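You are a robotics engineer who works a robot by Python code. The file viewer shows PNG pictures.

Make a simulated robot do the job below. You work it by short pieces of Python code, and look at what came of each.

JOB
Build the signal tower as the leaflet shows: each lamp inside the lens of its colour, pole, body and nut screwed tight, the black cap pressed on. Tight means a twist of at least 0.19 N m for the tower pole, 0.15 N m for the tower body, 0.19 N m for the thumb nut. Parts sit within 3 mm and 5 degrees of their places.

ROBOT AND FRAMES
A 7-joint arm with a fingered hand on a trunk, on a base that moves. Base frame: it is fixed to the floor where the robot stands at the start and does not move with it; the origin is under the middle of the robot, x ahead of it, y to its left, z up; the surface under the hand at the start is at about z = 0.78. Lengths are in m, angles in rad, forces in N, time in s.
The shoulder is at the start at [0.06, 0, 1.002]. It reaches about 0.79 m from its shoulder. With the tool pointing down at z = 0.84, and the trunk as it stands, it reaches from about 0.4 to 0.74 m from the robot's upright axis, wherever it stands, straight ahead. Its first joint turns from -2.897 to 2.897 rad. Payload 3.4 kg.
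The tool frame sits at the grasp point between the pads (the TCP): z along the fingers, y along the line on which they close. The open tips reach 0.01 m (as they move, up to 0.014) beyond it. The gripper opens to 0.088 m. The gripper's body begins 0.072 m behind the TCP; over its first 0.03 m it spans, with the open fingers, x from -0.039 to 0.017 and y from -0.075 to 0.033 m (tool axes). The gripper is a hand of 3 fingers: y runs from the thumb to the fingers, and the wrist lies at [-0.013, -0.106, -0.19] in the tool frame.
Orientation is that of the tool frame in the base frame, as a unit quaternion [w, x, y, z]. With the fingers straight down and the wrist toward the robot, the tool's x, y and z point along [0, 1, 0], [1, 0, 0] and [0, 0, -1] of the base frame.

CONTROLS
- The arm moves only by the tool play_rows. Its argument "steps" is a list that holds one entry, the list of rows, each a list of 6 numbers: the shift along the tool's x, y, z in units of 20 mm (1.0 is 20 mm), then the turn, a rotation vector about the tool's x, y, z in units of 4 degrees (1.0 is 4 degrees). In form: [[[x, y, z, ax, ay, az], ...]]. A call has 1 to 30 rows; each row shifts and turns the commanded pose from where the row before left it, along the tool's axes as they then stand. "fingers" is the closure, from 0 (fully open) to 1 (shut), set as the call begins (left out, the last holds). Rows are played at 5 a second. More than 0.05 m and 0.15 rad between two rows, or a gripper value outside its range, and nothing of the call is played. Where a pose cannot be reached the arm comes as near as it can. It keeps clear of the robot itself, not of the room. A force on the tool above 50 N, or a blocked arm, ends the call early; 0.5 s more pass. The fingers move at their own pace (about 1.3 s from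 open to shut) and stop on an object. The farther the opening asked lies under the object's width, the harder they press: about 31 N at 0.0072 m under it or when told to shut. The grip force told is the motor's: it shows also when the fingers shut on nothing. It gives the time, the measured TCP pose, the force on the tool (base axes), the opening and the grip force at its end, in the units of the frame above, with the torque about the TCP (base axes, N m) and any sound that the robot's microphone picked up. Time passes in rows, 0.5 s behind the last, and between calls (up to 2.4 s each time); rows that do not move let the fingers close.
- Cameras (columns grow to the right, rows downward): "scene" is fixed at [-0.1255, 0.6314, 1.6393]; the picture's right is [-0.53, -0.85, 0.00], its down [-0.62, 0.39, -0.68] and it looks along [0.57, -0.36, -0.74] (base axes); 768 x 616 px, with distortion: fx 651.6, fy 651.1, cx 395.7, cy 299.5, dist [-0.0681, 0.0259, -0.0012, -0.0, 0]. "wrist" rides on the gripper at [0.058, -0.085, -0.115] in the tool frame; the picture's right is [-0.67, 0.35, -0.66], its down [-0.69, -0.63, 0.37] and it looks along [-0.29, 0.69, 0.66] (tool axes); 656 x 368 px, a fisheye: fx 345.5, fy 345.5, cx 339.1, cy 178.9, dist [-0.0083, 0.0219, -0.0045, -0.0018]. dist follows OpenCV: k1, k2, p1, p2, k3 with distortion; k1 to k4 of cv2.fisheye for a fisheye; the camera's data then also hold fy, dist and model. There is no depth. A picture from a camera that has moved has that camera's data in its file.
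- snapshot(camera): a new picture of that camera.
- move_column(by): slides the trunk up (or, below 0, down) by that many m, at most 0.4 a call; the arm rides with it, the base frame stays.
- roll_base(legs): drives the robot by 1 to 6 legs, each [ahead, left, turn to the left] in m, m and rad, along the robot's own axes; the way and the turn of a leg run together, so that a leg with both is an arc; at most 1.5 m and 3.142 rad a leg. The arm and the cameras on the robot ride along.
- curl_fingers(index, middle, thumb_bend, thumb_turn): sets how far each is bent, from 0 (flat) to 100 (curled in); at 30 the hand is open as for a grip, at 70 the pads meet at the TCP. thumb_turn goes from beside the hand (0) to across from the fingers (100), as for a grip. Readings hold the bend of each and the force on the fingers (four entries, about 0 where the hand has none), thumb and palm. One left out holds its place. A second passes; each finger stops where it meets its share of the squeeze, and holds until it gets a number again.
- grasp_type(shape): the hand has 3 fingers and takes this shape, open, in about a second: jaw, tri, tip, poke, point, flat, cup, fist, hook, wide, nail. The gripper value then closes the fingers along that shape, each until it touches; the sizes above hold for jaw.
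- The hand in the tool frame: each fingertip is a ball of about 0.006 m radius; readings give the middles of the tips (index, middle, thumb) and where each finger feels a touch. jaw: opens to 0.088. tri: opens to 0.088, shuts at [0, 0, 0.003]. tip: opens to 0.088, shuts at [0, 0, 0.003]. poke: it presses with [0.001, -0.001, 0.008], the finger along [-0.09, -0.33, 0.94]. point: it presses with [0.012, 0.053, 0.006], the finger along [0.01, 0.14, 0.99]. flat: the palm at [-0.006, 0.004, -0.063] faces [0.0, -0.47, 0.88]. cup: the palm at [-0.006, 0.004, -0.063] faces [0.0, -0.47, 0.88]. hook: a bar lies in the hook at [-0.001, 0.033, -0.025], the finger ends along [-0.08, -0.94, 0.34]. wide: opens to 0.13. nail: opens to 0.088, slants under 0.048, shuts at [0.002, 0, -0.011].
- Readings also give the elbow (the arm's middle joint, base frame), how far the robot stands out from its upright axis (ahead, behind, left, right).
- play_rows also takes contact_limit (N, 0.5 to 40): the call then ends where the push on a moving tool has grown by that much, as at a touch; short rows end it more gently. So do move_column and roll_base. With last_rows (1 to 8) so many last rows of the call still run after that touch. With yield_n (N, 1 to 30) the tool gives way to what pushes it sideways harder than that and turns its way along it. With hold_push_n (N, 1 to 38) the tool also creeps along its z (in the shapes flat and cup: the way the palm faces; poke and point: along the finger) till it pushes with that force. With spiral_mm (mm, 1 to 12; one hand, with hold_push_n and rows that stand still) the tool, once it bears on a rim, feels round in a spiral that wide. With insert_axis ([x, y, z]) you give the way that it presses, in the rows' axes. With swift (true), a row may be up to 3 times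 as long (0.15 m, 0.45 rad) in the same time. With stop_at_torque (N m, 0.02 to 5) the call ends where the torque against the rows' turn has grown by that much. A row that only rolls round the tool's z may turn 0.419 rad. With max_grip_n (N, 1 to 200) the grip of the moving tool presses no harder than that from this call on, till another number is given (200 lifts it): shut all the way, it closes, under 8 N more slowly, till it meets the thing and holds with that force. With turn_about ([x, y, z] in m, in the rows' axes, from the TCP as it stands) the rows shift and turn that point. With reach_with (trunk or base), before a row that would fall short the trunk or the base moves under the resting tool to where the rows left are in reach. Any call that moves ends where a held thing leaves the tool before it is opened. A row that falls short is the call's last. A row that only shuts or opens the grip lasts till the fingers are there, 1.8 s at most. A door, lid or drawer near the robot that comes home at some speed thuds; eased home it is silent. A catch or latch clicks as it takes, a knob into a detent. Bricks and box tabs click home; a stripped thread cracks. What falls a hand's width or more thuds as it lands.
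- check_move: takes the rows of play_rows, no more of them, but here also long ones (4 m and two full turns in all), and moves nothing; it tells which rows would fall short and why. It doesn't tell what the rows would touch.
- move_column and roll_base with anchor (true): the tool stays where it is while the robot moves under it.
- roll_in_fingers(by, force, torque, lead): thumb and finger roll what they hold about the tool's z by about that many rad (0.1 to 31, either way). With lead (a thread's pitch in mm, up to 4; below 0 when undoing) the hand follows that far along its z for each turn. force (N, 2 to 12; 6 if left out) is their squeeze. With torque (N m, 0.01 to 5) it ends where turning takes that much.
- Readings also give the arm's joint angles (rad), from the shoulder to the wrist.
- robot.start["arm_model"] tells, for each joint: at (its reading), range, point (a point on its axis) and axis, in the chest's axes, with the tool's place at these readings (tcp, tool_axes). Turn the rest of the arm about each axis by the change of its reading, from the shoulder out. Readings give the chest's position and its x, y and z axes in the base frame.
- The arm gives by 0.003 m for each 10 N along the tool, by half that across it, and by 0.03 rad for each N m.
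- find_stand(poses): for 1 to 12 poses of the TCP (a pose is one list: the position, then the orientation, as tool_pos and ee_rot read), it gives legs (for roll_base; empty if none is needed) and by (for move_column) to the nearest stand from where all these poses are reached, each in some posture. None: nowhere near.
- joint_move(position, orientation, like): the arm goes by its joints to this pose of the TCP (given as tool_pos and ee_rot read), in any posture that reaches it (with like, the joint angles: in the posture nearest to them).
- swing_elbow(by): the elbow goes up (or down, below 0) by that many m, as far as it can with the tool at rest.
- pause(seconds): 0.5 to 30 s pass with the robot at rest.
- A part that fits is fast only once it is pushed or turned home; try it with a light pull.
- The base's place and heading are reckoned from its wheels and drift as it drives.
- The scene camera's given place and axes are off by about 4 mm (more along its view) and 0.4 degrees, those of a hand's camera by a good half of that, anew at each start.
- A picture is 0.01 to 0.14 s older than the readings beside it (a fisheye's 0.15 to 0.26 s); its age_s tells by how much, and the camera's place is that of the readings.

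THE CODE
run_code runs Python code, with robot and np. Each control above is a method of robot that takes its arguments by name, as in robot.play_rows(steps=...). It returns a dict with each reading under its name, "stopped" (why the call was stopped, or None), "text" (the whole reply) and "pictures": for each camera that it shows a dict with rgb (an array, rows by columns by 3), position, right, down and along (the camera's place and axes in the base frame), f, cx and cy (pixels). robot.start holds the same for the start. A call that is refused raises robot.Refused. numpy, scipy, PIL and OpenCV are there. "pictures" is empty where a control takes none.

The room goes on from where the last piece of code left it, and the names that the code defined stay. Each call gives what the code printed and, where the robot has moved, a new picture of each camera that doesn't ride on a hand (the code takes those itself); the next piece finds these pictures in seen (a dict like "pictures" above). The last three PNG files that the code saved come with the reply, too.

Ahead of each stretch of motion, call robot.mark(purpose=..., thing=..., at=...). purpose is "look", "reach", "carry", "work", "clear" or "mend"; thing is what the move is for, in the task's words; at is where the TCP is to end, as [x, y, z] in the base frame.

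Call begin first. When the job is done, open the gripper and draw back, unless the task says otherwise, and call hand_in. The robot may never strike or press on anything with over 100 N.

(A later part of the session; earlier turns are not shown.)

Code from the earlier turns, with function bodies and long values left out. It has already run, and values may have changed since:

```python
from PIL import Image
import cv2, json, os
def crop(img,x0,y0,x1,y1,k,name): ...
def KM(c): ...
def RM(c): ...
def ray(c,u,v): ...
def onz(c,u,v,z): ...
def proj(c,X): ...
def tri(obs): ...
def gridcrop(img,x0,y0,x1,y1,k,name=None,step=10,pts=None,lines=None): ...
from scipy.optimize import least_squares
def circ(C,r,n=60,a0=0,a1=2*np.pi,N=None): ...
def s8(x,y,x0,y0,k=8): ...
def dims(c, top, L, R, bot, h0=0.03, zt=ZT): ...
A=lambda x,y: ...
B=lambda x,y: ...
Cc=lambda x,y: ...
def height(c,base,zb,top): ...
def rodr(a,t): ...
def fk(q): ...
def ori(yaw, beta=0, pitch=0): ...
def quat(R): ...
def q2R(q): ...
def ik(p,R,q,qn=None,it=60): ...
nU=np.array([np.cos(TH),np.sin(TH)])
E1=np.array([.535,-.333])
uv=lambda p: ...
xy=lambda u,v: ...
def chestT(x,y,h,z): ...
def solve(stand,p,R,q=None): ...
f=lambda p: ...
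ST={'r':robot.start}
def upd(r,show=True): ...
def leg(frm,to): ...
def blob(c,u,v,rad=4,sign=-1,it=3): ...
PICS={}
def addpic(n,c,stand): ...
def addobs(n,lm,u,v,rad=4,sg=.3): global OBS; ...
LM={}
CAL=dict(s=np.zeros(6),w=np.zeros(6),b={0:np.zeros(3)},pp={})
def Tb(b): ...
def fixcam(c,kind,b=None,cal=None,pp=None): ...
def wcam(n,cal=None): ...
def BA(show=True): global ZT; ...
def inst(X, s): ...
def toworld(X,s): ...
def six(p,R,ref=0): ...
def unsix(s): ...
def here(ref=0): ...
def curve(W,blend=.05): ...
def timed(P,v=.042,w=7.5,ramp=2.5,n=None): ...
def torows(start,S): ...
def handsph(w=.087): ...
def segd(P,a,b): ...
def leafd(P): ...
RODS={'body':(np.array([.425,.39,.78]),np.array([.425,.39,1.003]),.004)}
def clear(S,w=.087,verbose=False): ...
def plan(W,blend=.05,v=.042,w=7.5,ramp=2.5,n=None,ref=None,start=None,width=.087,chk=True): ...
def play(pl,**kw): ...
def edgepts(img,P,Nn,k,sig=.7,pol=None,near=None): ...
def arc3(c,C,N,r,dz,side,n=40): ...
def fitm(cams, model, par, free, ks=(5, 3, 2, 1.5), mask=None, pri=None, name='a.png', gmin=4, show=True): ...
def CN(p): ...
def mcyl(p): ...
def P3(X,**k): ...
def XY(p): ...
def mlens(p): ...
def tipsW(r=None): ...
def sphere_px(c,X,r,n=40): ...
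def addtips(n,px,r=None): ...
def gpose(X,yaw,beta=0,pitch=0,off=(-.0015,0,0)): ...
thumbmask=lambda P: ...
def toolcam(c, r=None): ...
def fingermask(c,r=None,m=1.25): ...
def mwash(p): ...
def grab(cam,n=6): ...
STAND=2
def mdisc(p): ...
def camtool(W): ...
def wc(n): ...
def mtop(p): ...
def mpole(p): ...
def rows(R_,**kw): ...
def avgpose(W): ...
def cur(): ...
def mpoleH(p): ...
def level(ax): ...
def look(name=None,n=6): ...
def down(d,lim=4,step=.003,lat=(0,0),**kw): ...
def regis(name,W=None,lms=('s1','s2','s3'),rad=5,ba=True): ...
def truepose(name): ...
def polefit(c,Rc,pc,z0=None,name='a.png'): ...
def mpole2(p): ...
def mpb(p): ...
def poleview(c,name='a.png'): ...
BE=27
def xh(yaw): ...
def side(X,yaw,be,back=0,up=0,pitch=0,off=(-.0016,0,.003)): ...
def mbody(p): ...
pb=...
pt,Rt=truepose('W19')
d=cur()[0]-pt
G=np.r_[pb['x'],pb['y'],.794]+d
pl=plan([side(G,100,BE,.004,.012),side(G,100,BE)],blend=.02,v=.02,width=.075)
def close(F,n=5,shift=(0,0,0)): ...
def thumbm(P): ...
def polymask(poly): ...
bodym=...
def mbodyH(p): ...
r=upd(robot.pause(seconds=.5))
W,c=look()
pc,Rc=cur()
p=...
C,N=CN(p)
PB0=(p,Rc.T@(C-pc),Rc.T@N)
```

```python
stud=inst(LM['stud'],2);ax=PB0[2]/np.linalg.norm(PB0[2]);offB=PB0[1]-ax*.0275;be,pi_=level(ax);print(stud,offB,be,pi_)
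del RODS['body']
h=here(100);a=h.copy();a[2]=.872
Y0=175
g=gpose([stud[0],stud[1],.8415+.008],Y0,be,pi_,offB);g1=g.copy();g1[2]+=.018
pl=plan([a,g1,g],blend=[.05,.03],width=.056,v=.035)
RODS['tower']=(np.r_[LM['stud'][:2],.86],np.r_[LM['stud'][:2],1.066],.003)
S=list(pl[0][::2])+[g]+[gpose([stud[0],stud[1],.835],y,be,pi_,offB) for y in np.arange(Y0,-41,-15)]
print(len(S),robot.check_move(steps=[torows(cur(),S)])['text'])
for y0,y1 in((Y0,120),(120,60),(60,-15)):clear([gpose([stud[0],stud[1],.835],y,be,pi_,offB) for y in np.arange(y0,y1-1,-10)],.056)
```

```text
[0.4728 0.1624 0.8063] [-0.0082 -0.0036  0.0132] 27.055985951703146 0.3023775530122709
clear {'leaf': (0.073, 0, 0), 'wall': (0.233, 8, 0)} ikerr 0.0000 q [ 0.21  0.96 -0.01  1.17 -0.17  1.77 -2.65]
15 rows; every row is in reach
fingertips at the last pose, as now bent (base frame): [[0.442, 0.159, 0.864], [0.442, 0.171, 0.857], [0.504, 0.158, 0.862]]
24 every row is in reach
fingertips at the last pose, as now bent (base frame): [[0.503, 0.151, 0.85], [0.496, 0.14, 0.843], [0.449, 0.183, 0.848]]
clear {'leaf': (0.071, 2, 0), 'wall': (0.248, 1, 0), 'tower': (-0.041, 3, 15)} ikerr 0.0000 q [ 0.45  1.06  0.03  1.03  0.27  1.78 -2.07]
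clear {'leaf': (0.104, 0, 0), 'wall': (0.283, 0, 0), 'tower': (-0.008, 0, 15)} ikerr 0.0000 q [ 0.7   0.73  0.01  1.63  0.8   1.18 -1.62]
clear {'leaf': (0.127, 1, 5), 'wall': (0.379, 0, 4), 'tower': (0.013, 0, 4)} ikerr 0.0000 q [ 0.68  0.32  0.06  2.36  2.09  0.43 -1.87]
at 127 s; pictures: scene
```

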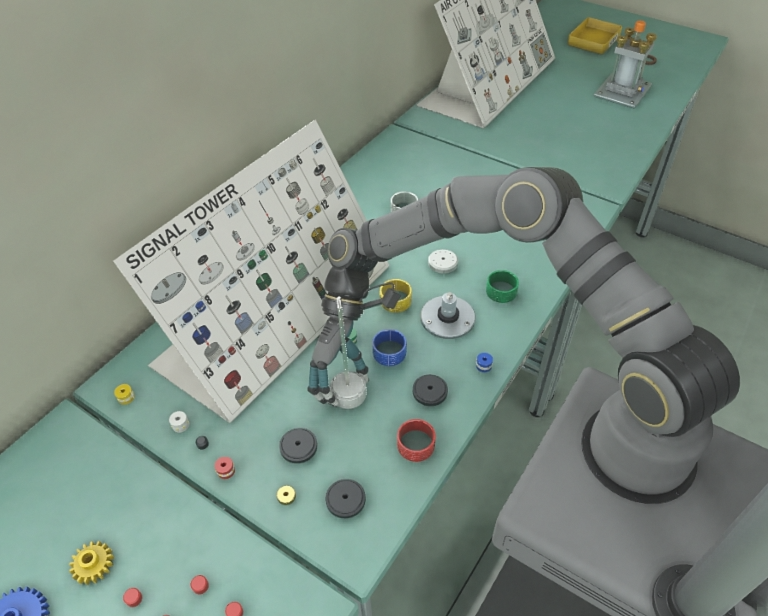

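```python
for y0,y1 in((100,80),):clear([gpose([stud[0],stud[1],.835],y,be,pi_,offB) for y in np.arange(y0,y1-1,-10)],.056)
del RODS['tower']
Y0=98
g=gpose([stud[0],stud[1],.8415+.007],Y0,be,pi_,offB);g1=g.copy();g1[2]+=.018
pl=plan([a,g1,g],blend=[.05,.03],width=.056,v=.03)
robot.mark(purpose='carry',thing='tower body',at=[float(x) for x in g[:3]])
r=play(pl);print(r['fingertips'],r.get('touch'),r['finger forces'],r['joint angles'],r['elbow'])
W,c=look();c,n=regis('W20');pt,Rt=truepose('W20');print(n)
gridcrop(W['rgb'],0,0,656,368,2,'b.png',step=40,pts=proj(c,[inst(LM[k],2) for k in LM]))
def bodyfit(c,pt,Rt,name='a.png'):
    Nw=Rt@PB0[2];p=dict(pb);p.update(P3(pt+Rt@PB0[1]),nx=Nw[0],ny=Nw[1])
    p=fitm(c,mbodyH,p,['x','y','z','nx','ny'],name=name,mask=bodym,gmin=1.5,pri=dict(z=.0007),ks=(8,5,3,2,1.5));C,N=CN(p)
    print('top in tool',Rt.T@(C-pt),'axis',Rt.T@N,'bottom',C-N*.0275,'stud',inst(LM['stud'],STAND));return p
p=bodyfit(c,pt,Rt)
```

```text
clear {'leaf': (0.131, 0, 2), 'wall': (0.321, 0, 0), 'tower': (0.013, 0, 4)} ikerr 0.0000 q [ 0.71  0.86  0.13  1.41  0.56  1.37 -1.67]
clear {'leaf': (0.072, 0, 0), 'wall': (0.27, 0, 0)} ikerr 0.0000 q [ 0.55  0.93 -0.02  1.22  0.51  1.61 -1.83]
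13 rows; every row is in reach
fingertips at the last pose, as now bent (base frame): [[0.462, 0.192, 0.863], [0.474, 0.195, 0.856], [0.475, 0.132, 0.86]]
t 129.9 p [0.4721, 0.1685, 0.8638] yaw 98.2 up [ 0.451 -0.001 -0.893] F [0.8, -0.3, -1.9] M [0.0, -0.03, -0.04] w 0.0499 13.8 stop None
  err [ 0.0011  0.0026 -0.0002  0.1527 -0.2612 -0.2392]
[[0.0049, 0.0263, 0.0027], [-0.0096, 0.0289, 0.0027], [-0.0002, -0.0352, 0.0031]] [[0.0047, 0.0227, 0.0026], [-0.0095, 0.0236, 0.003], [-0.0016, -0.0306, 0.0028]] [7.6, 3.5, 0.1, 0.0, 10.9, 0.0] [0.834, 0.99, 0.469, 1.211, 0.176, 1.541, -1.632] [0.3004, 0.0612, 1.1601]
1
{'x': ((0.4741), 0.0), 'y': ((0.1635), 0.0001), 'z': ((0.8758), 0.0002), 'nx': ((0.0117), 0.0005), 'ny': ((0.0055), 0.0022)} med res px 0.22 n 199
top in tool [ 0.0034 -0.0041 -0.0115] axis [ 0.44    0.0024 -0.8981] bottom [0.4738 0.1633 0.8483] stud [0.4728 0.1624 0.8062]
at 130 s; pictures: scene, b.png, a.png
```

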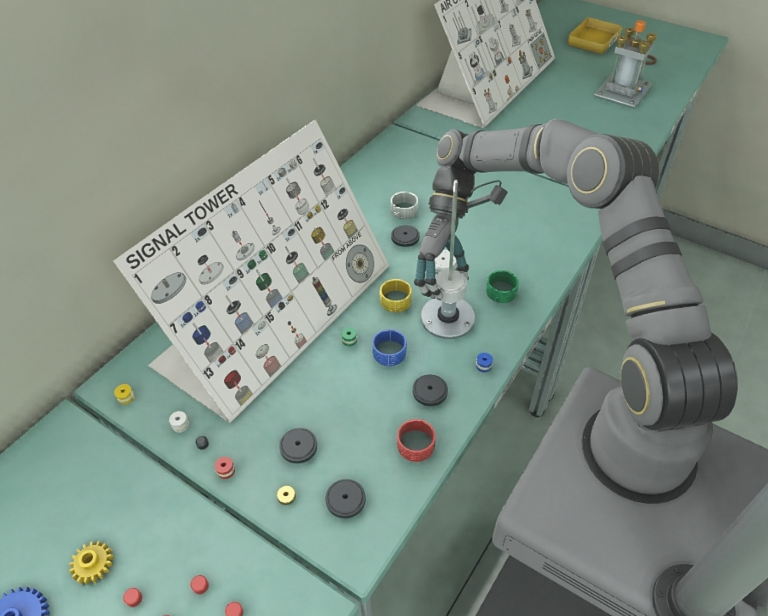

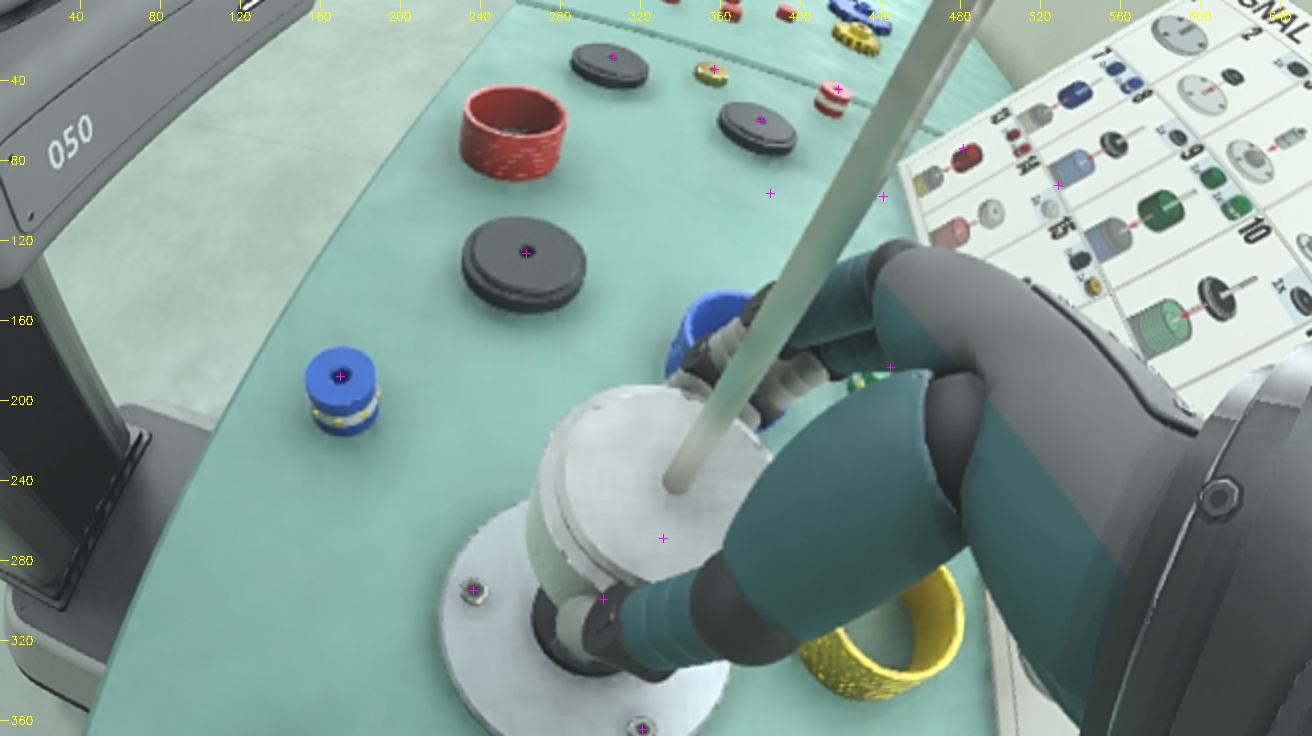

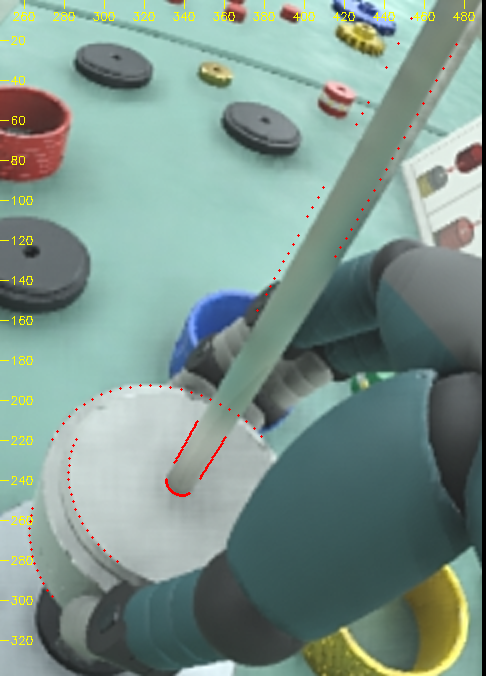

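```python
c=fixcam(W,'w')
for lm,rad in dict(discD=6,blamp=7,discC=3.5,s2=3).items():addobs('W20',lm,*proj(c,inst(LM[lm],2))[0],rad,.5)
BA(False);c=wc('W20');pt,Rt=truepose('W20');stud=inst(LM['stud'],2)
def scam(S):  # scene camera in the present stand's frame
    c=fixcam(S,'s');Q,t=Tb(CAL['b'][STAND]);o=dict(c);R=RM(c)@Q;o.update(position=(c['position']-t)@Q,right=R[0],down=R[1],along=R[2]);return o
S=grab('scene',3);sc=scam(S)
p=dict(pb);p.update(P3([.4741,.1635,.8758]),nx=.05,ny=.01)
p=fitm(c,mbodyH,p,['x','y','z','nx','ny'],name='a.png',mask=bodym,gmin=1.5,pri=dict(z=.0007),ks=(5,3,2,1.5));C,N=CN(p);N/=np.linalg.norm(N)
print('top in tool',Rt.T@(C-pt),'axis',Rt.T@N,'bottom',C-N*.0275,'stud',stud)
gridcrop(S['rgb'],420,165,490,330,8,'b.png',step=10,pts=proj(sc,[C,C+N*.1967,C+[0,0,.1967]]))
```

```text
{'x': ((0.4739), 0.0), 'y': ((0.164), 0.0001), 'z': ((0.8747), 0.0002), 'nx': ((0.0289), 0.0004), 'ny': ((-0.0019), 0.0024)} med res px 0.14 n 207
top in tool [ 0.003  -0.0034 -0.0105] axis [ 0.4255 -0.0074 -0.9049] bottom [0.4731 0.1641 0.8472] stud [0.4728 0.1624 0.8062]
at 130 s; pictures: a.png, b.png
```

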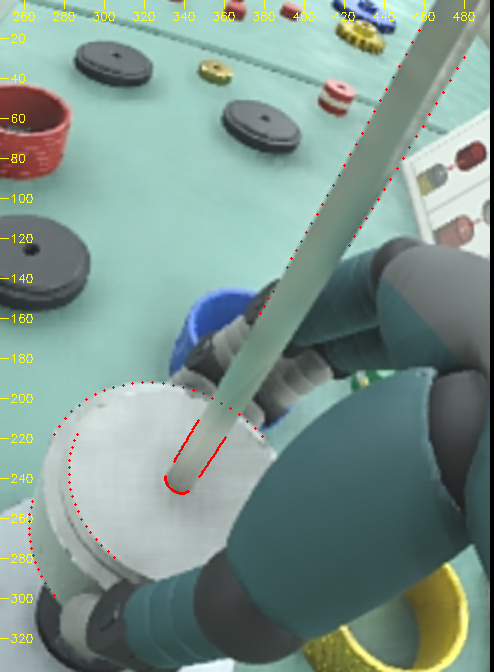

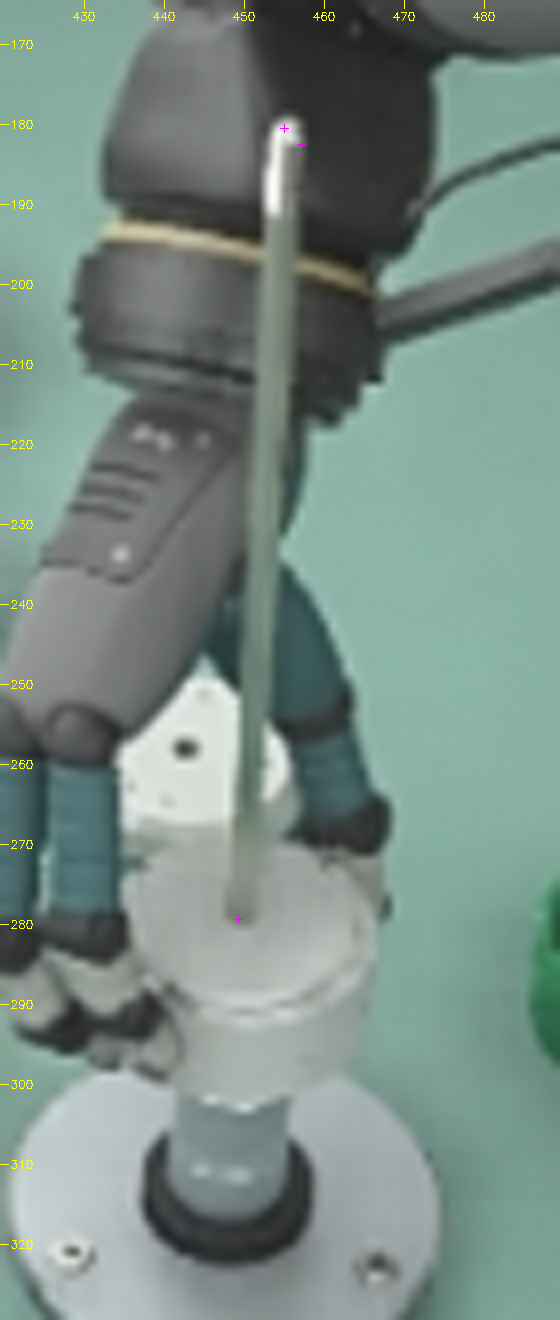

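```python
ax=Rt.T@N;offB=Rt.T@(C-N*.0275-pt)+[0,-.0003,0];be,pi_=level(ax);PB0=(p,Rt.T@(C-pt),ax)
pc,Rc=cur();d=pc-pt;yaw=here(98)[3]
hT=six(pt,Rt,98);dd=here(98)-hT
g=gpose([stud[0],stud[1],.8445],hT[3],be,pi_,offB)+dd;g2=g.copy();g2[2]-=.015;print(g-here(98))
r=play(plan([g,g2],blend=.001,v=.003,w=.8,ramp=1,chk=False),contact_limit=4);print(r['fingertips'],r.get('touch'))
W,c=look();c,n=regis('W21');pt,Rt=truepose('W21');p=bodyfit(c,pt,Rt)
```

```text
[-0.0009 -0.0013 -0.0028  0.     -1.622   0.3409]
t 131.8 p [0.4712, 0.166, 0.8561] yaw 98.1 up [ 0.432 -0.005 -0.902] F [1.0, -0.1, -0.5] M [0.03, -0.02, 0.0] w 0.0499 14.1 stop stopped in row 7: the force on the tool changed by as much as was asked; the commanded pose now lies on the row's line, as far along as the tool got
  err [ 0.0003 -0.0002  0.0098 -0.1248  0.4575 -0.1103]
[[0.0049, 0.0263, 0.0027], [-0.0096, 0.0289, 0.0027], [0.0015, -0.0348, 0.0036]] [[0.0055, 0.0229, 0.0033], [-0.0088, 0.0239, 0.0032], [-0.0002, -0.0309, 0.0031]]
{'x': ((0.4733), 0.0), 'y': ((0.1622), 0.0001), 'z': ((0.8669), 0.0002), 'nx': ((0.0026), 0.0004), 'ny': ((-0.0003), 0.0023)} med res px 0.15 n 209
top in tool [ 0.0035 -0.0036 -0.0109] axis [ 0.43   -0.0058 -0.9028] bottom [0.4732 0.1622 0.8394] stud [0.4728 0.1624 0.8062]
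at 132 s; pictures: scene, a.png
```

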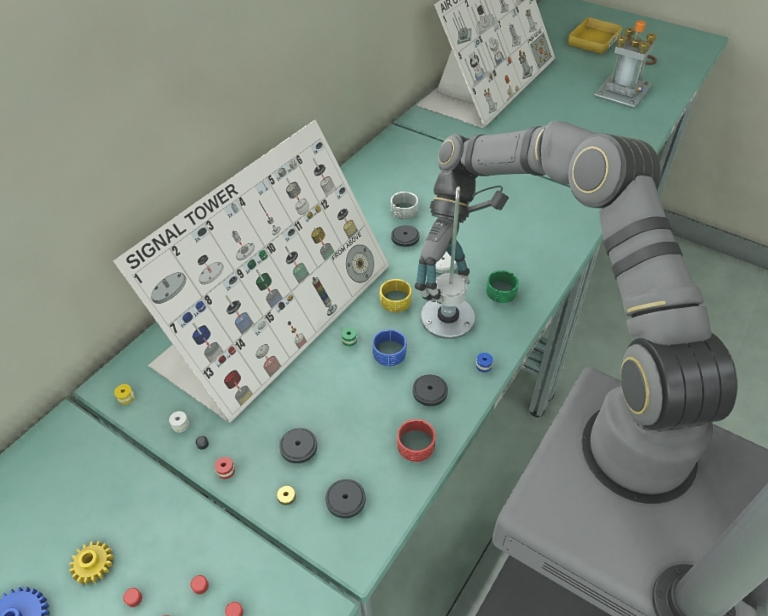

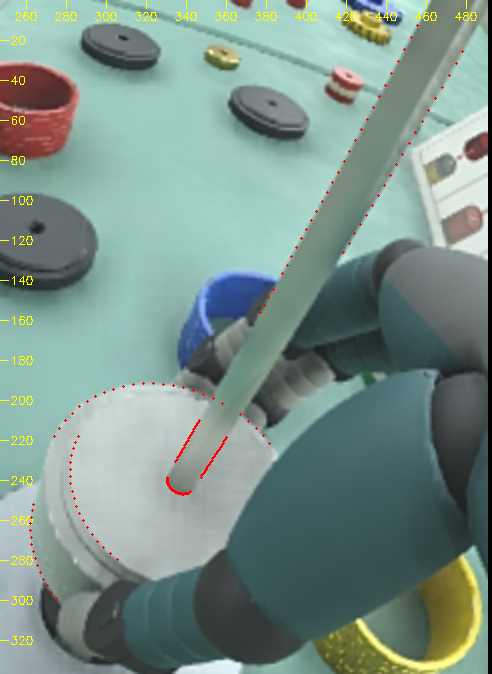

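```python
ta=Rt.T@(np.r_[stud[:2]+[.0002,-.0001],pt[2]]-pt);dn=Rt.T@[0,0,-1.]
robot.mark(purpose='work',thing='tower body',at=[float(stud[0]),float(stud[1]),.85])
R_=[np.r_[0,0,0,dn*a/4] for a in [3,6]+[8.2]*11+[5,2]]
r=rows(R_,turn_about=[float(x) for x in ta],hold_push_n=3,insert_axis=[float(x) for x in dn],stop_at_torque=.14);print(r['text'])
W,c=look();c,n=regis('W22');pt,Rt=truepose('W22');p=bodyfit(c,pt,Rt);print(n)
```

```text
t 135.3 p [0.4764, 0.1632, 0.854] yaw -8.0 up [ 0.432 -0.001 -0.902] F [2.8, 3.5, 2.8] M [-0.01, 0.0, 0.02] w 0.0499 13.6 stop None
time_s: 135.3
tool_pos: [0.4764, 0.1632, 0.854]
ee_rot: [-0.146, 0.736, 0.64, 0.167]
contact_force: [2.8, 3.5, 2.8]
moment: [-0.01, 0.0, 0.02]
grip_width: 0.0499
grip_force: 13.6
shape: jaw
bend: [52.0, 50.0, 44.0, 99.0]
finger forces: [8.9, 3.9, 0.0, 0.0, 10.7, 0.1]
fingertips: [[0.0063, 0.0264, 0.0032], [-0.0096, 0.0289, 0.0027], [-0.0002, -0.0347, 0.003]]
touch: [[0.0044, 0.023, 0.0028], [-0.0091, 0.0239, 0.0028], [-0.0004, -0.0316, 0.0032]]
joint angles: [1.3, 0.394, 0.705, 2.349, 2.192, 0.239, -2.14]
elbow: [0.176, 0.0576, 1.2683]
joints allow a turn about the tool's z of: [5.934, -3.665]
trunk travel left (down, up): [-0.513, 0.077]
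robot x, y, heading: [0.0242, 0.113, 0.43]
stands out: [0.473, 0.264, 0.274, 0.272]
chest position: [0.0234, 0.1147, 1.0405]
chest axes: [[0.9093, 0.4161, 0.0002], [-0.4161, 0.9093, -0.0004], [-0.0004, 0.0003, 1.0]]
{'x': ((0.4731), 0.0001), 'y': ((0.1619), 0.0), 'z': ((0.8662), 0.0002), 'nx': ((0.0002), 0.0022), 'ny': ((-0.0013), 0.0006)} med res px 0.21 n 211
top in tool [ 0.0037 -0.0037 -0.0116] axis [ 0.4308 -0.0005 -0.9025] bottom [0.4731 0.162  0.8387] stud [0.4729 0.1624 0.8062]
1
at 135 s; pictures: scene, a.png
```

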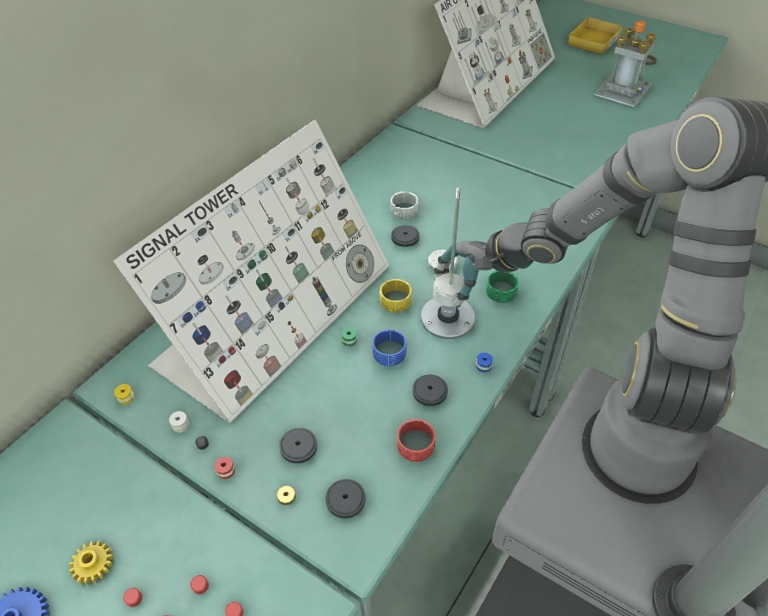

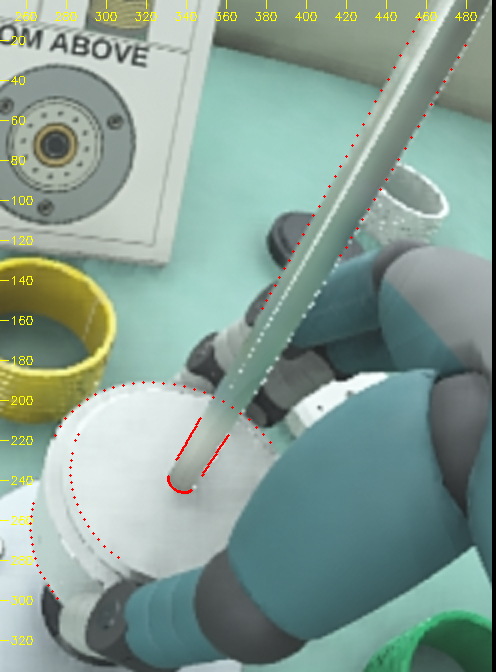

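```python
up=Rt.T@[0,0,1.]
r=rows([np.r_[up*.001/.02,0,0,0]]*3+[[0]*6]*2,contact_limit=8);print(r['text'][:330])
```

```text
t 136.5 p [0.4763, 0.1637, 0.8546] yaw -7.9 up [ 0.431 -0.005 -0.902] F [3.6, 4.7, -4.6] M [-0.01, 0.01, -0.01] w 0.0505 14.2 stop None
time_s: 136.5
tool_pos: [0.4763, 0.1637, 0.8546]
ee_rot: [-0.147, 0.736, 0.64, 0.165]
contact_force: [3.6, 4.7, -4.6]
mean force: [3.15, 4.26, -3.87]
moment: [-0.01, 0.01, -0.01]
grip_width: 0.0505
grip_force: 14.2
shape: jaw
bend: [51.0, 50.0, 44.0, 99.0]
finger forces: [9.1, 4.0, 0.1, 0.0, 10.7, 0.0]
fingertips: [[0.0065, 0.02
at 137 s; pictures: scene
```

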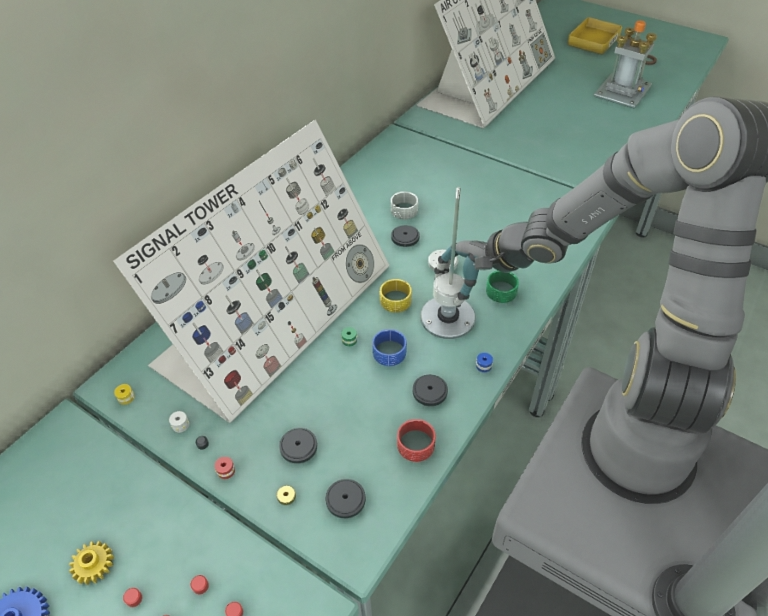

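```python
pc,Rc=cur()
r=rows([np.r_[Rc.T@[.0008,.001,.0003]/.02,0,0,0]]+[[0]*6]*3);print(r.get('mean force'))
```

```text
t 137.4 p [0.4764, 0.164, 0.8548] yaw -8.0 up [ 0.431 -0.006 -0.902] F [1.6, 3.2, -4.9] M [0.01, 0.02, -0.02] w 0.0505 13.7 stop None
[1.47, 3.36, -4.76]
at 137 s; pictures: scene
```

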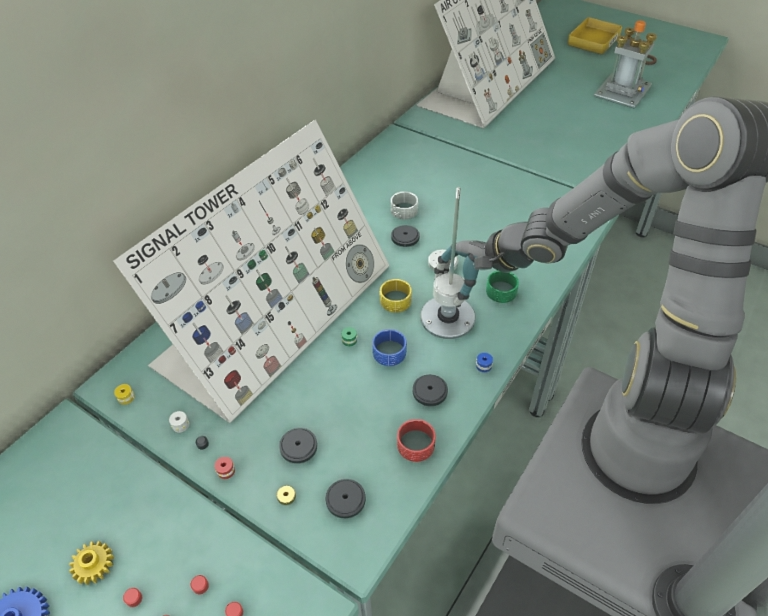

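```python
RODS['tower']=(np.r_[LM['stud'][:2],.87],np.r_[LM['stud'][:2],1.064],.003)
RODS['stack']=(np.r_[LM['stud'][:2],.80],np.r_[LM['stud'][:2],.83],.012)
AX=np.r_[stud[:2],0]
Wp=[side(AX+[0,0,.875],-5,25.5,.012),side(AX+[0,0,.96],8,24,.03),side(AX+[0,0,1.07],22,10,.03),np.r_[stud[:2],1.092,30,0,0]]
pl=plan(Wp,blend=.04,width=.08)
robot.mark(purpose='work',thing='tower body',at=[float(stud[0]),float(stud[1]),1.054])
r=play((pl[0],[[0]*6]*2+pl[1]),fingers=.15)
r=upd(robot.grasp_type(shape='tip'));print(r['joint angles'],r['elbow'])
W,c=look();c,n=regis('W23',rad=2.5);print(n)
gridcrop(W['rgb'],0,0,656,368,2,'b.png',step=40,pts=proj(c,[inst(LM[k],2) for k in LM]+[np.r_[stud[:2],1.063]]))
gridcrop(W['rgb'],130,220,330,350,7,'a.png',step=20,pts=proj(c,[np.r_[stud[:2],1.063],np.r_[stud[:2],.8662]]))
```

```text
clear {'leaf': (0.135, 0, 6), 'wall': (0.383, 9, 5), 'tower': (0.015, 0, 4), 'stack': (0.036, 0, 9)} ikerr 0.0000 q [ 0.6  -0.13  0.04  1.88  0.49  0.92 -0.86]
10 rows; every row is in reach
fingertips at the last pose, as now bent (base frame): [[0.493, 0.181, 1.09], [0.501, 0.169, 1.09], [0.443, 0.146, 1.09]]
t 141.9 p [0.4713, 0.1634, 1.0929] yaw 29.9 up [-0.006  0.006 -1.   ] F [0.0, 0.0, 0.9] M [-0.01, 0.02, 0.0] w 0.0763 0.0 stop None
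  err [-0.0015  0.001   0.0009 -0.0997 -0.3392 -0.3286]
t 142.8 p [0.4712, 0.163, 1.093] yaw 29.9 up [-0.006  0.006 -1.   ] F [0.6, 0.0, 0.1] M [0.03, 0.01, -0.02] w 0.0827 0.0 stop None
[1.494, -0.213, 0.824, 1.88, 0.7, 0.993, -1.007] [0.0831, 0.1797, 1.3028]
2
at 143 s; pictures: scene, b.png, a.png
```

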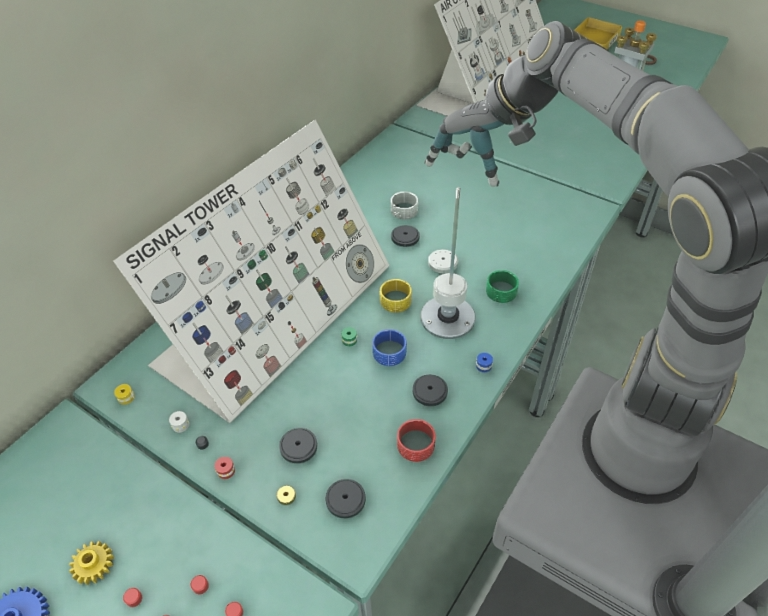

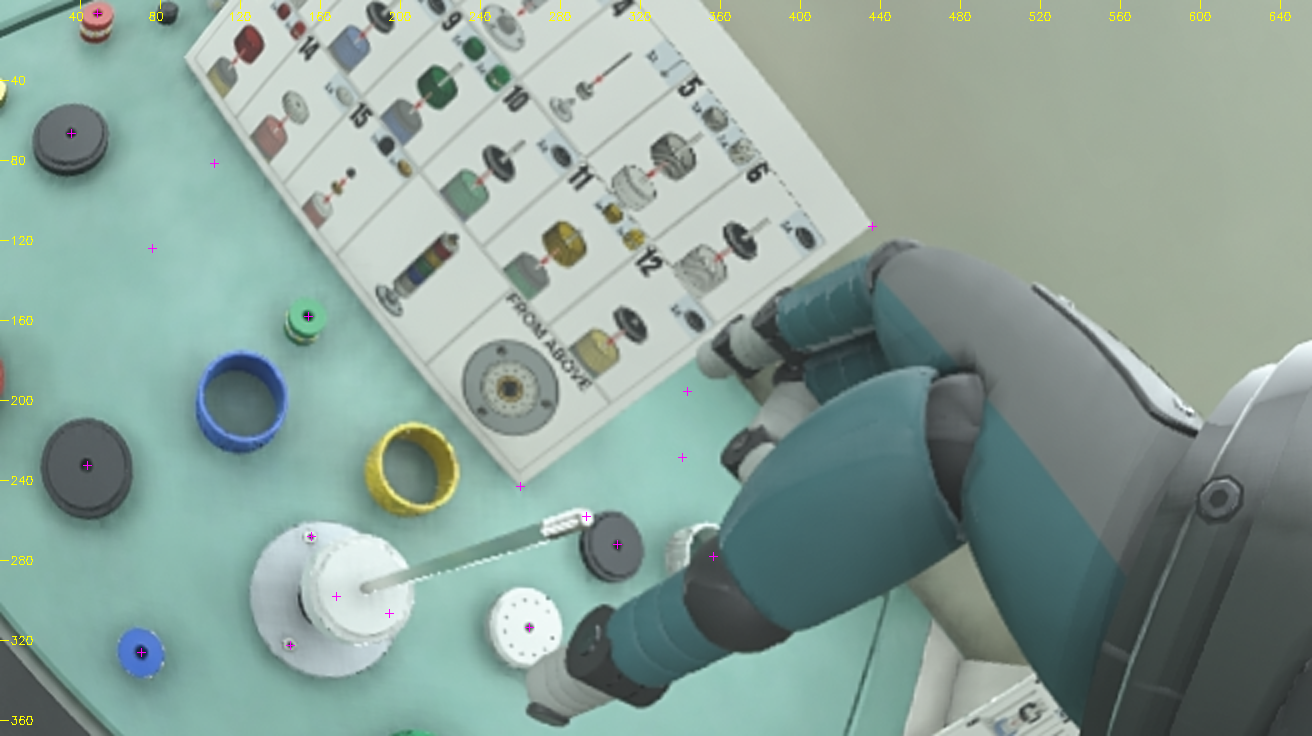

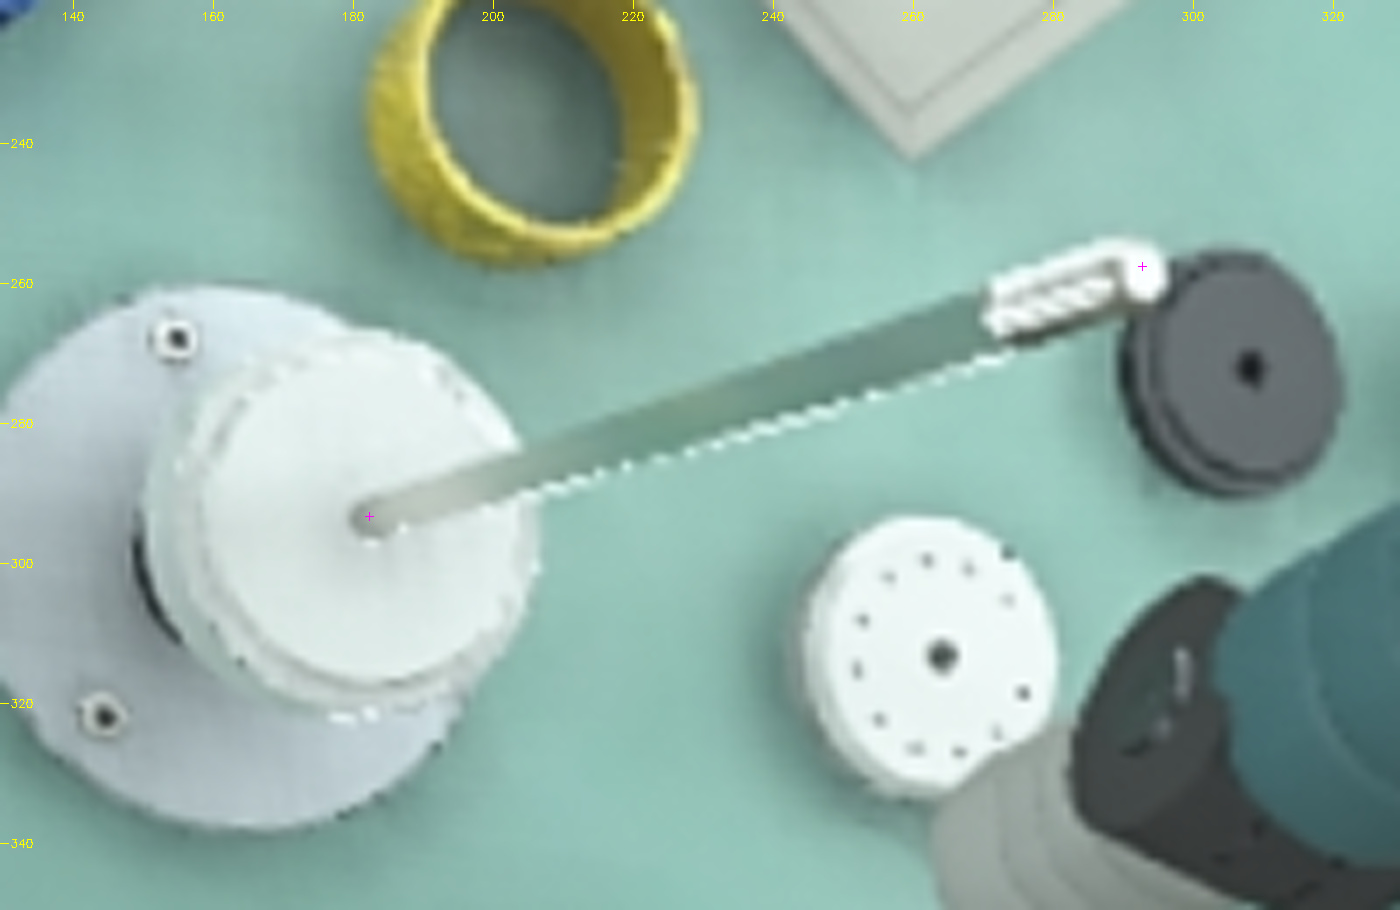

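```python
for lm,rad in dict(discA=3.5,discC=4,discD=5,cover=4,glamp=4,blamp=5).items():addobs('W23',lm,*proj(c,inst(LM[lm],2))[0],rad,.35)
BA(False);c=wc('W23');stud=inst(LM['stud'],2)
def rodtop(c,uv_):
    s=least_squares(lambda h:proj(c,np.r_[inst(LM['stud'],STAND)[:2],h[0]])[0]-uv_,[1.06]);return s.x[0],s.fun
print(rodtop(c,(293,258)),stud)
pt,Rt=truepose('W23');dd=here(30)-six(pt,Rt,30)
r=play(plan([np.r_[stud[:2],1.0545,30,0,0]+dd],v=.015,chk=False),fingers=.8)
W,c=look();pc,Rc=cur();print(Rc.T@(np.r_[stud[:2],pc[2]]-pc));a=gridcrop(W['rgb'],260,180,400,320,5,None,step=20,pts=proj(c,[np.r_[stud[:2],1.063]]))
r=upd(robot.roll_in_fingers(by=18,force=6,lead=2));print(r['text'])
W,c=look();c,n=regis('W24',rad=2.5)
Image.fromarray(np.hstack([a,gridcrop(W['rgb'],260,180,400,320,5,None,step=20,pts=proj(c,[np.r_[stud[:2],z] for z in(1.063,1.057)]))])).save('a.png')
def mbodyV(p):
    C,N=CN(p);return [(C,N,p['r'],-p['hs'],'far'),(C,N,p['rs'],0,(-80,80))]
for nm in('W23','W24'):p=fitm(wc(nm),mbodyV,dict(pb,**P3(np.r_[stud[:2],.863])),['z'],name=None,ks=(3,2,1.5),gmin=1.5)
```

```text
(np.float64(1.0630857189049312), array([-0.1235, -0.3585])) [0.4728 0.1624 0.8062]
t 144.6 p [0.4721, 0.1609, 1.0558] yaw 30.0 up [ 0.001  0.002 -1.   ] F [-0.1, -0.3, -0.8] M [0.03, 0.01, -0.02] w 0.0216 3.9 stop None
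  err [-0.0004 -0.0017  0.0013  0.0088  0.0057 -0.1311]
[0.0004 0.0005 0.    ]
t 191.2 p [0.4742, 0.1588, 1.0531] yaw -119.0 up [ 0.002 -0.001 -1.   ] F [3.1, 0.3, 1.2] M [0.0, -0.02, -0.01] w 0.0001 8.7 stop the grip shut on nothing
time_s: 191.2
tool_pos: [0.4742, 0.1588, 1.0531]
ee_rot: [0.0, 0.968, -0.25, 0.001]
contact_force: [3.1, 0.3, 1.2]
mean force: [2.96, -0.6, 0.02]
moment: [0.0, -0.02, -0.01]
grip_width: 0.0001
grip_force: 8.7
shape: tip
bend: [71.0, 100.0, 70.0, 100.0]
finger forces: [0.0, 0.1, 0.0, 0.0, 0.0, 0.0]
fingertips: [[0.0029, 0.0023, 0.0026], [-0.0075, -0.0015, -0.049], [0.0022, -0.0029, 0.0017]]
joint angles: [0.682, 0.536, 0.761, 1.306, -0.73, 1.974, 2.51]
elbow: [0.2338, 0.1222, 1.2518]
trunk travel left (down, up): [-0.514, 0.076]
robot x, y, heading: [0.0241, 0.113, 0.43]
stands out: [0.564, 0.264, 0.274, 0.272]
chest position: [0.0222, 0.1128, 1.0401]
chest axes: [[0.9093, 0.4161, -0.0001], [-0.4161, 0.9093, -0.0001], [0.0001, 0.0001, 1.0]]
fingers rolled: 10.524
strokes: 6
stopped: the grip shut on nothing
{'z': ((0.8662), 0.0002)} med res px 0.24 n 80
{'z': ((0.8656), 0.0002)} med res px 0.25 n 78
at 192 s; pictures: scene, a.png
```

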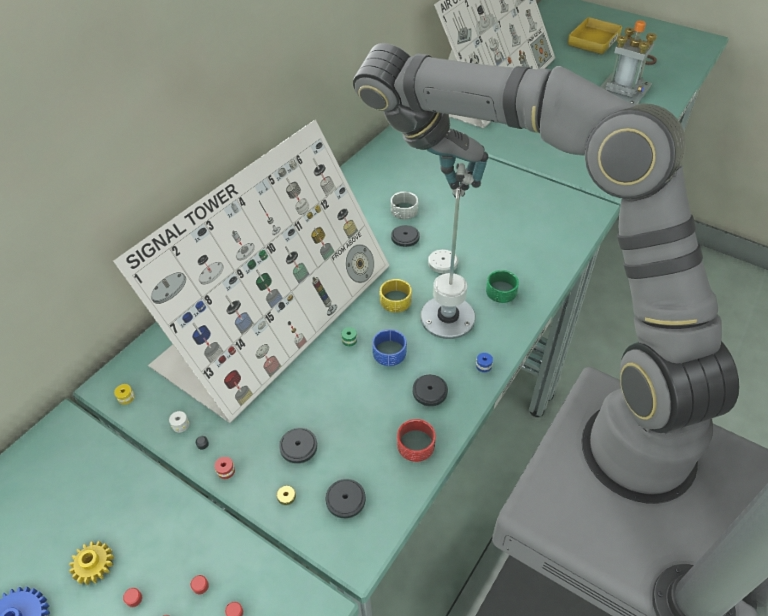

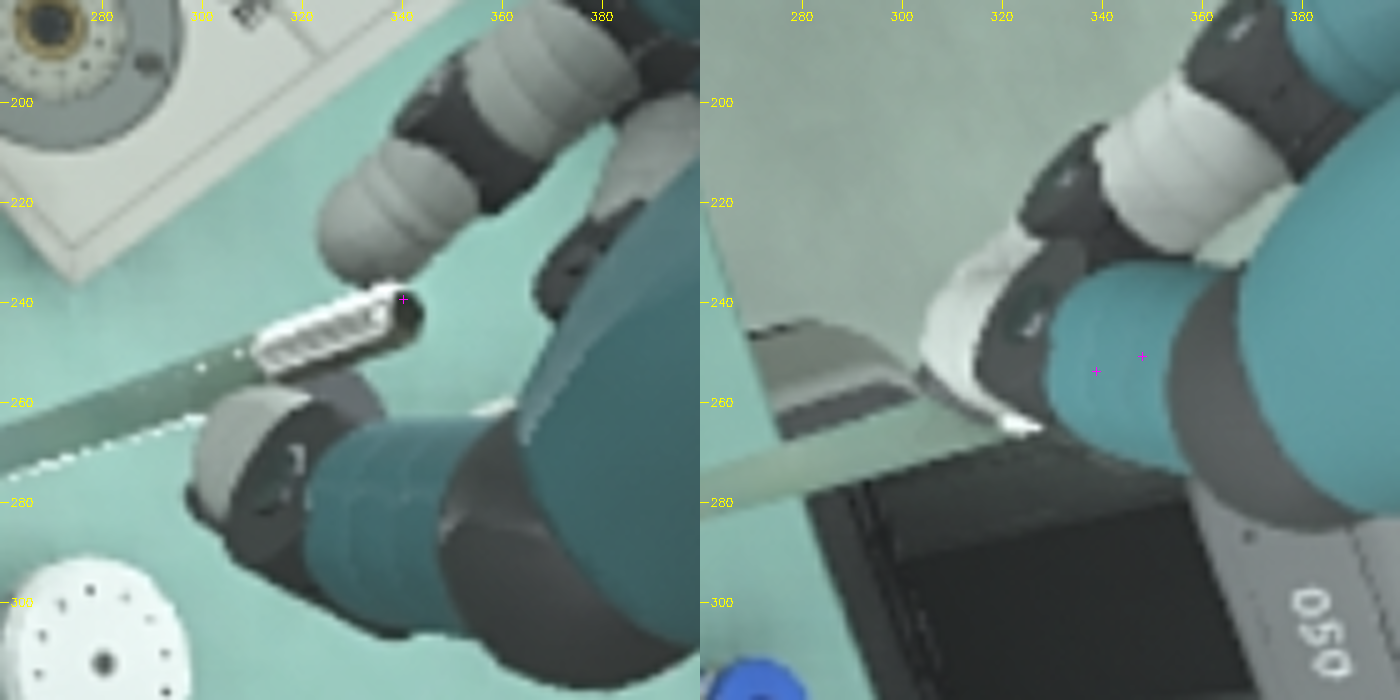

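```python
c=toolcam(PICS['W23'][0])
for px in((361,232),(372,227),(385,208),(372,241)):
    d=ray(c,*px);X=c['position']+d*(-.008-c['position'][0])/d[0];print(px,X)
r=ST['r'];Rc_=np.array(r['chest axes']).T
def clear(S,w=.087,chest=None,q=None,ret=False,g3=True):
    r=ST['r'];c=np.array(r['chest position'] if chest is None else chest);Rc=np.array(r['chest axes']).T;q=np.array(r['joint angles'] if q is None else q);out={};emax=0;m6=9
    for i,s in enumerate(S):
        p,R=unsix(s);q,e=ik(Rc.T@(p-c),Rc.T@R,q,it=18 if g3 else 12);emax=max(emax,e);m6=min(m6,abs(q[5]))
        _,_,ps,_=fk(q);ps=ps@Rc.T+c
        H=handsph(w);P=np.array([p+R@np.array(a) for a,_ in H]+list(np.linspace(ps[3],ps[5],8))+list(np.linspace(ps[1],ps[3],6)));rad=np.array([b for _,b in H]+[.055]*8+[.062]*6)
        P=toworld(P,STAND);D={'leaf':leafd(P)-rad,'wall':.58-(P[:,:2]-E1)@nU-rad}
        for k,(a,b,rr) in RODS.items():
            d=segd(P,a,b)-rad-rr;D[k]=np.r_[d[:11],np.ones(14)];D[k+'-arm']=np.r_[np.ones(11),d[11:]]
        for k,d in D.items():
            if k not in out or d.min()<out[k][0]:out[k]=(round(float(d.min()),3),i,int(d.argmin()))
    print('clear',{k:v for k,v in out.items() if v[0]<.08},'ikerr %.4f'%emax,'j6 %.2f'%m6,'q',q.round(2));return q
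for cz in(.88,.86,.84):
    ch=np.r_[r['chest position'][:2],cz]
    q,e=solve((ch,Rc_),*unsix(side(AX+[0,0,.85],80,26)))
    clear([side(AX+[0,0,.85],y,26) for y in np.arange(80,-126,-5)],.07,ch,q)
```

```text
(361, 232) [-0.008   0.0124 -0.0078]
(372, 227) [-0.008   0.013  -0.0146]
(385, 208) [-0.008   0.0235 -0.0187]
(372, 241) [-0.008   0.0033 -0.0185]
clear {'tower': (0.011, 28, 4), 'tower-arm': (0.046, 0, 16), 'stack': (0.025, 41, 6)} ikerr 0.0000 j6 0.29 q [-0.02  0.33 -0.05  1.67 -0.65  1.57  2.89]
clear {'tower': (0.011, 28, 4), 'tower-arm': (0.046, 0, 16), 'stack': (0.025, 41, 6)} ikerr 0.0000 j6 0.37 q [-0.01  0.31 -0.04  1.63 -0.65  1.62  2.85]
clear {'tower': (0.011, 28, 4), 'tower-arm': (0.047, 0, 16), 'stack': (0.025, 41, 6)} ikerr 0.0000 j6 0.44 q [-0.01  0.29 -0.03  1.59 -0.66  1.67  2.82]
at 192 s; pictures: none, as the robot has not moved
```

```python
robot.mark(purpose='mend',thing='tower body',at=[float(stud[0]),float(stud[1]),.855])
h=here(-119);a=h.copy();a[2]=1.09;a[:2]+=xh(-119)[:2]*.002
Wp=[a,np.r_[stud[:2],1.10,-40,0,0],side(AX+[0,0,1.095],40,15,.02),side(AX+[0,0,1.08],80,26,.022)]
pl=plan(Wp,blend=.03,width=.06,w=8.3)
r=play((pl[0],[[0]*6]+pl[1]),fingers=.4)
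r=upd(robot.grasp_type(shape='jaw'));print(r['joint angles'],r['elbow'])
q=np.array(r['joint angles'])
for dz in(0,-.1,-.19):
    ch=np.array(r['chest position'])+[0,0,dz];clear([here(80)+[0,0,dz,0,0,0]],.087,ch,q)
```

```text
clear {'tower': (0.022, 0, 9)} ikerr 0.0000 j6 0.76 q [ 0.66  0.68  0.06  0.91  0.65  1.92 -1.31]
28 rows; every row is in reach
fingertips at the last pose, as now bent (base frame): [[0.491, 0.163, 1.082], [0.521, 0.154, 1.125], [0.49, 0.159, 1.083]]
t 199.3 p [0.4936, 0.1596, 1.0833] yaw 79.9 up [ 0.44  -0.004 -0.898] F [0.3, -1.0, -0.6] M [0.02, 0.01, 0.01] w 0.0517 0.1 stop None
  err [-0.0008  0.001  -0.0001 -0.0829  0.0995  0.2167]
t 200.2 p [0.4946, 0.1609, 1.0839] yaw 79.9 up [ 0.44  -0.004 -0.898] F [-0.6, -0.2, -0.1] M [-0.02, 0.0, -0.01] w 0.0796 0.1 stop None
[0.665, 0.677, 0.072, 0.92, 0.646, 1.911, -1.302] [0.2599, 0.0963, 1.2221]
clear {'tower': (0.045, 0, 9)} ikerr 0.0000 j6 1.91 q [ 0.66  0.68  0.07  0.91  0.65  1.91 -1.3 ]
clear {'tower': (0.033, 0, 4), 'tower-arm': (0.069, 0, 15)} ikerr 0.0000 j6 1.91 q [ 0.66  0.68  0.07  0.91  0.65  1.91 -1.3 ]
clear {'tower': (0.033, 0, 4), 'tower-arm': (0.046, 0, 15), 'stack': (0.063, 0, 9)} ikerr 0.0000 j6 1.91 q [ 0.66  0.68  0.07  0.91  0.65  1.91 -1.3 ]
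at 200 s; pictures: scene
```

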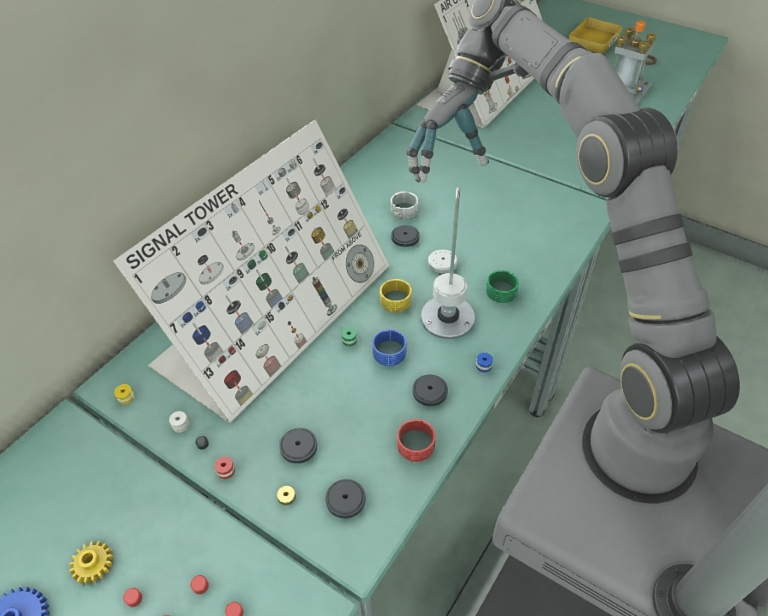

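```python
r=upd(robot.move_column(by=-.19));print(r['chest position'],r['joint angles'])
W,c=look();c,n=regis('W25');pt,Rt=truepose('W25');print(n,cur()[0]-pt)
p=fitm(c,mbodyH,dict(pb,**P3(np.r_[stud[:2],.8656]),nx=0,ny=0),['x','y','z','nx','ny'],name='a.png',mask=bodym,gmin=1.5,pri=dict(x=.0005,y=.0005),ks=(4,3,2,1.5))
dd=here(80)-six(pt,Rt,80)
g=side(AX+[0,0,.851],80,26,off=(-.0016,-.001,.003))+dd
pl=plan([g],v=.02,width=.075)
S=[g]+[side(AX+[0,0,.851],y,26) for y in np.arange(70,-131,-10)];print(robot.check_move(steps=[torows(cur(),S)])['text'])
```

```text
t 203.3 p [0.4944, 0.1611, 0.8943] yaw 79.9 up [ 0.44  -0.002 -0.898] F [-0.9, 0.3, -0.3] M [0.0, 0.02, -0.01] w 0.087 0.1 stop None
[0.024, 0.1134, 0.8516] [0.66, 0.674, 0.063, 0.929, 0.649, 1.908, -1.307]
1 [-0.0001 -0.0001 -0.    ]
{'x': ((0.4733), 0.0), 'y': ((0.1625), 0.0001), 'z': ((0.8656), 0.0002), 'nx': ((0.0021), 0.0004), 'ny': ((-0.0018), 0.0022)} med res px 0.12 n 246
clear {'tower': (0.012, 4, 4), 'tower-arm': (0.046, 4, 16), 'stack': (0.028, 4, 6)} ikerr 0.0000 j6 1.77 q [ 0.65  0.56  0.03  1.23  0.64  1.77 -1.44]
5 rows; every row is in reach
fingertips at the last pose, as now bent (base frame): [[0.476, 0.212, 0.853], [0.488, 0.211, 0.847], [0.464, 0.114, 0.852]]
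every row is in reach
fingertips at the last pose, as now bent (base frame): [[0.446, 0.121, 0.853], [0.436, 0.128, 0.847], [0.505, 0.2, 0.853]]
at 203 s; pictures: scene, a.png
```

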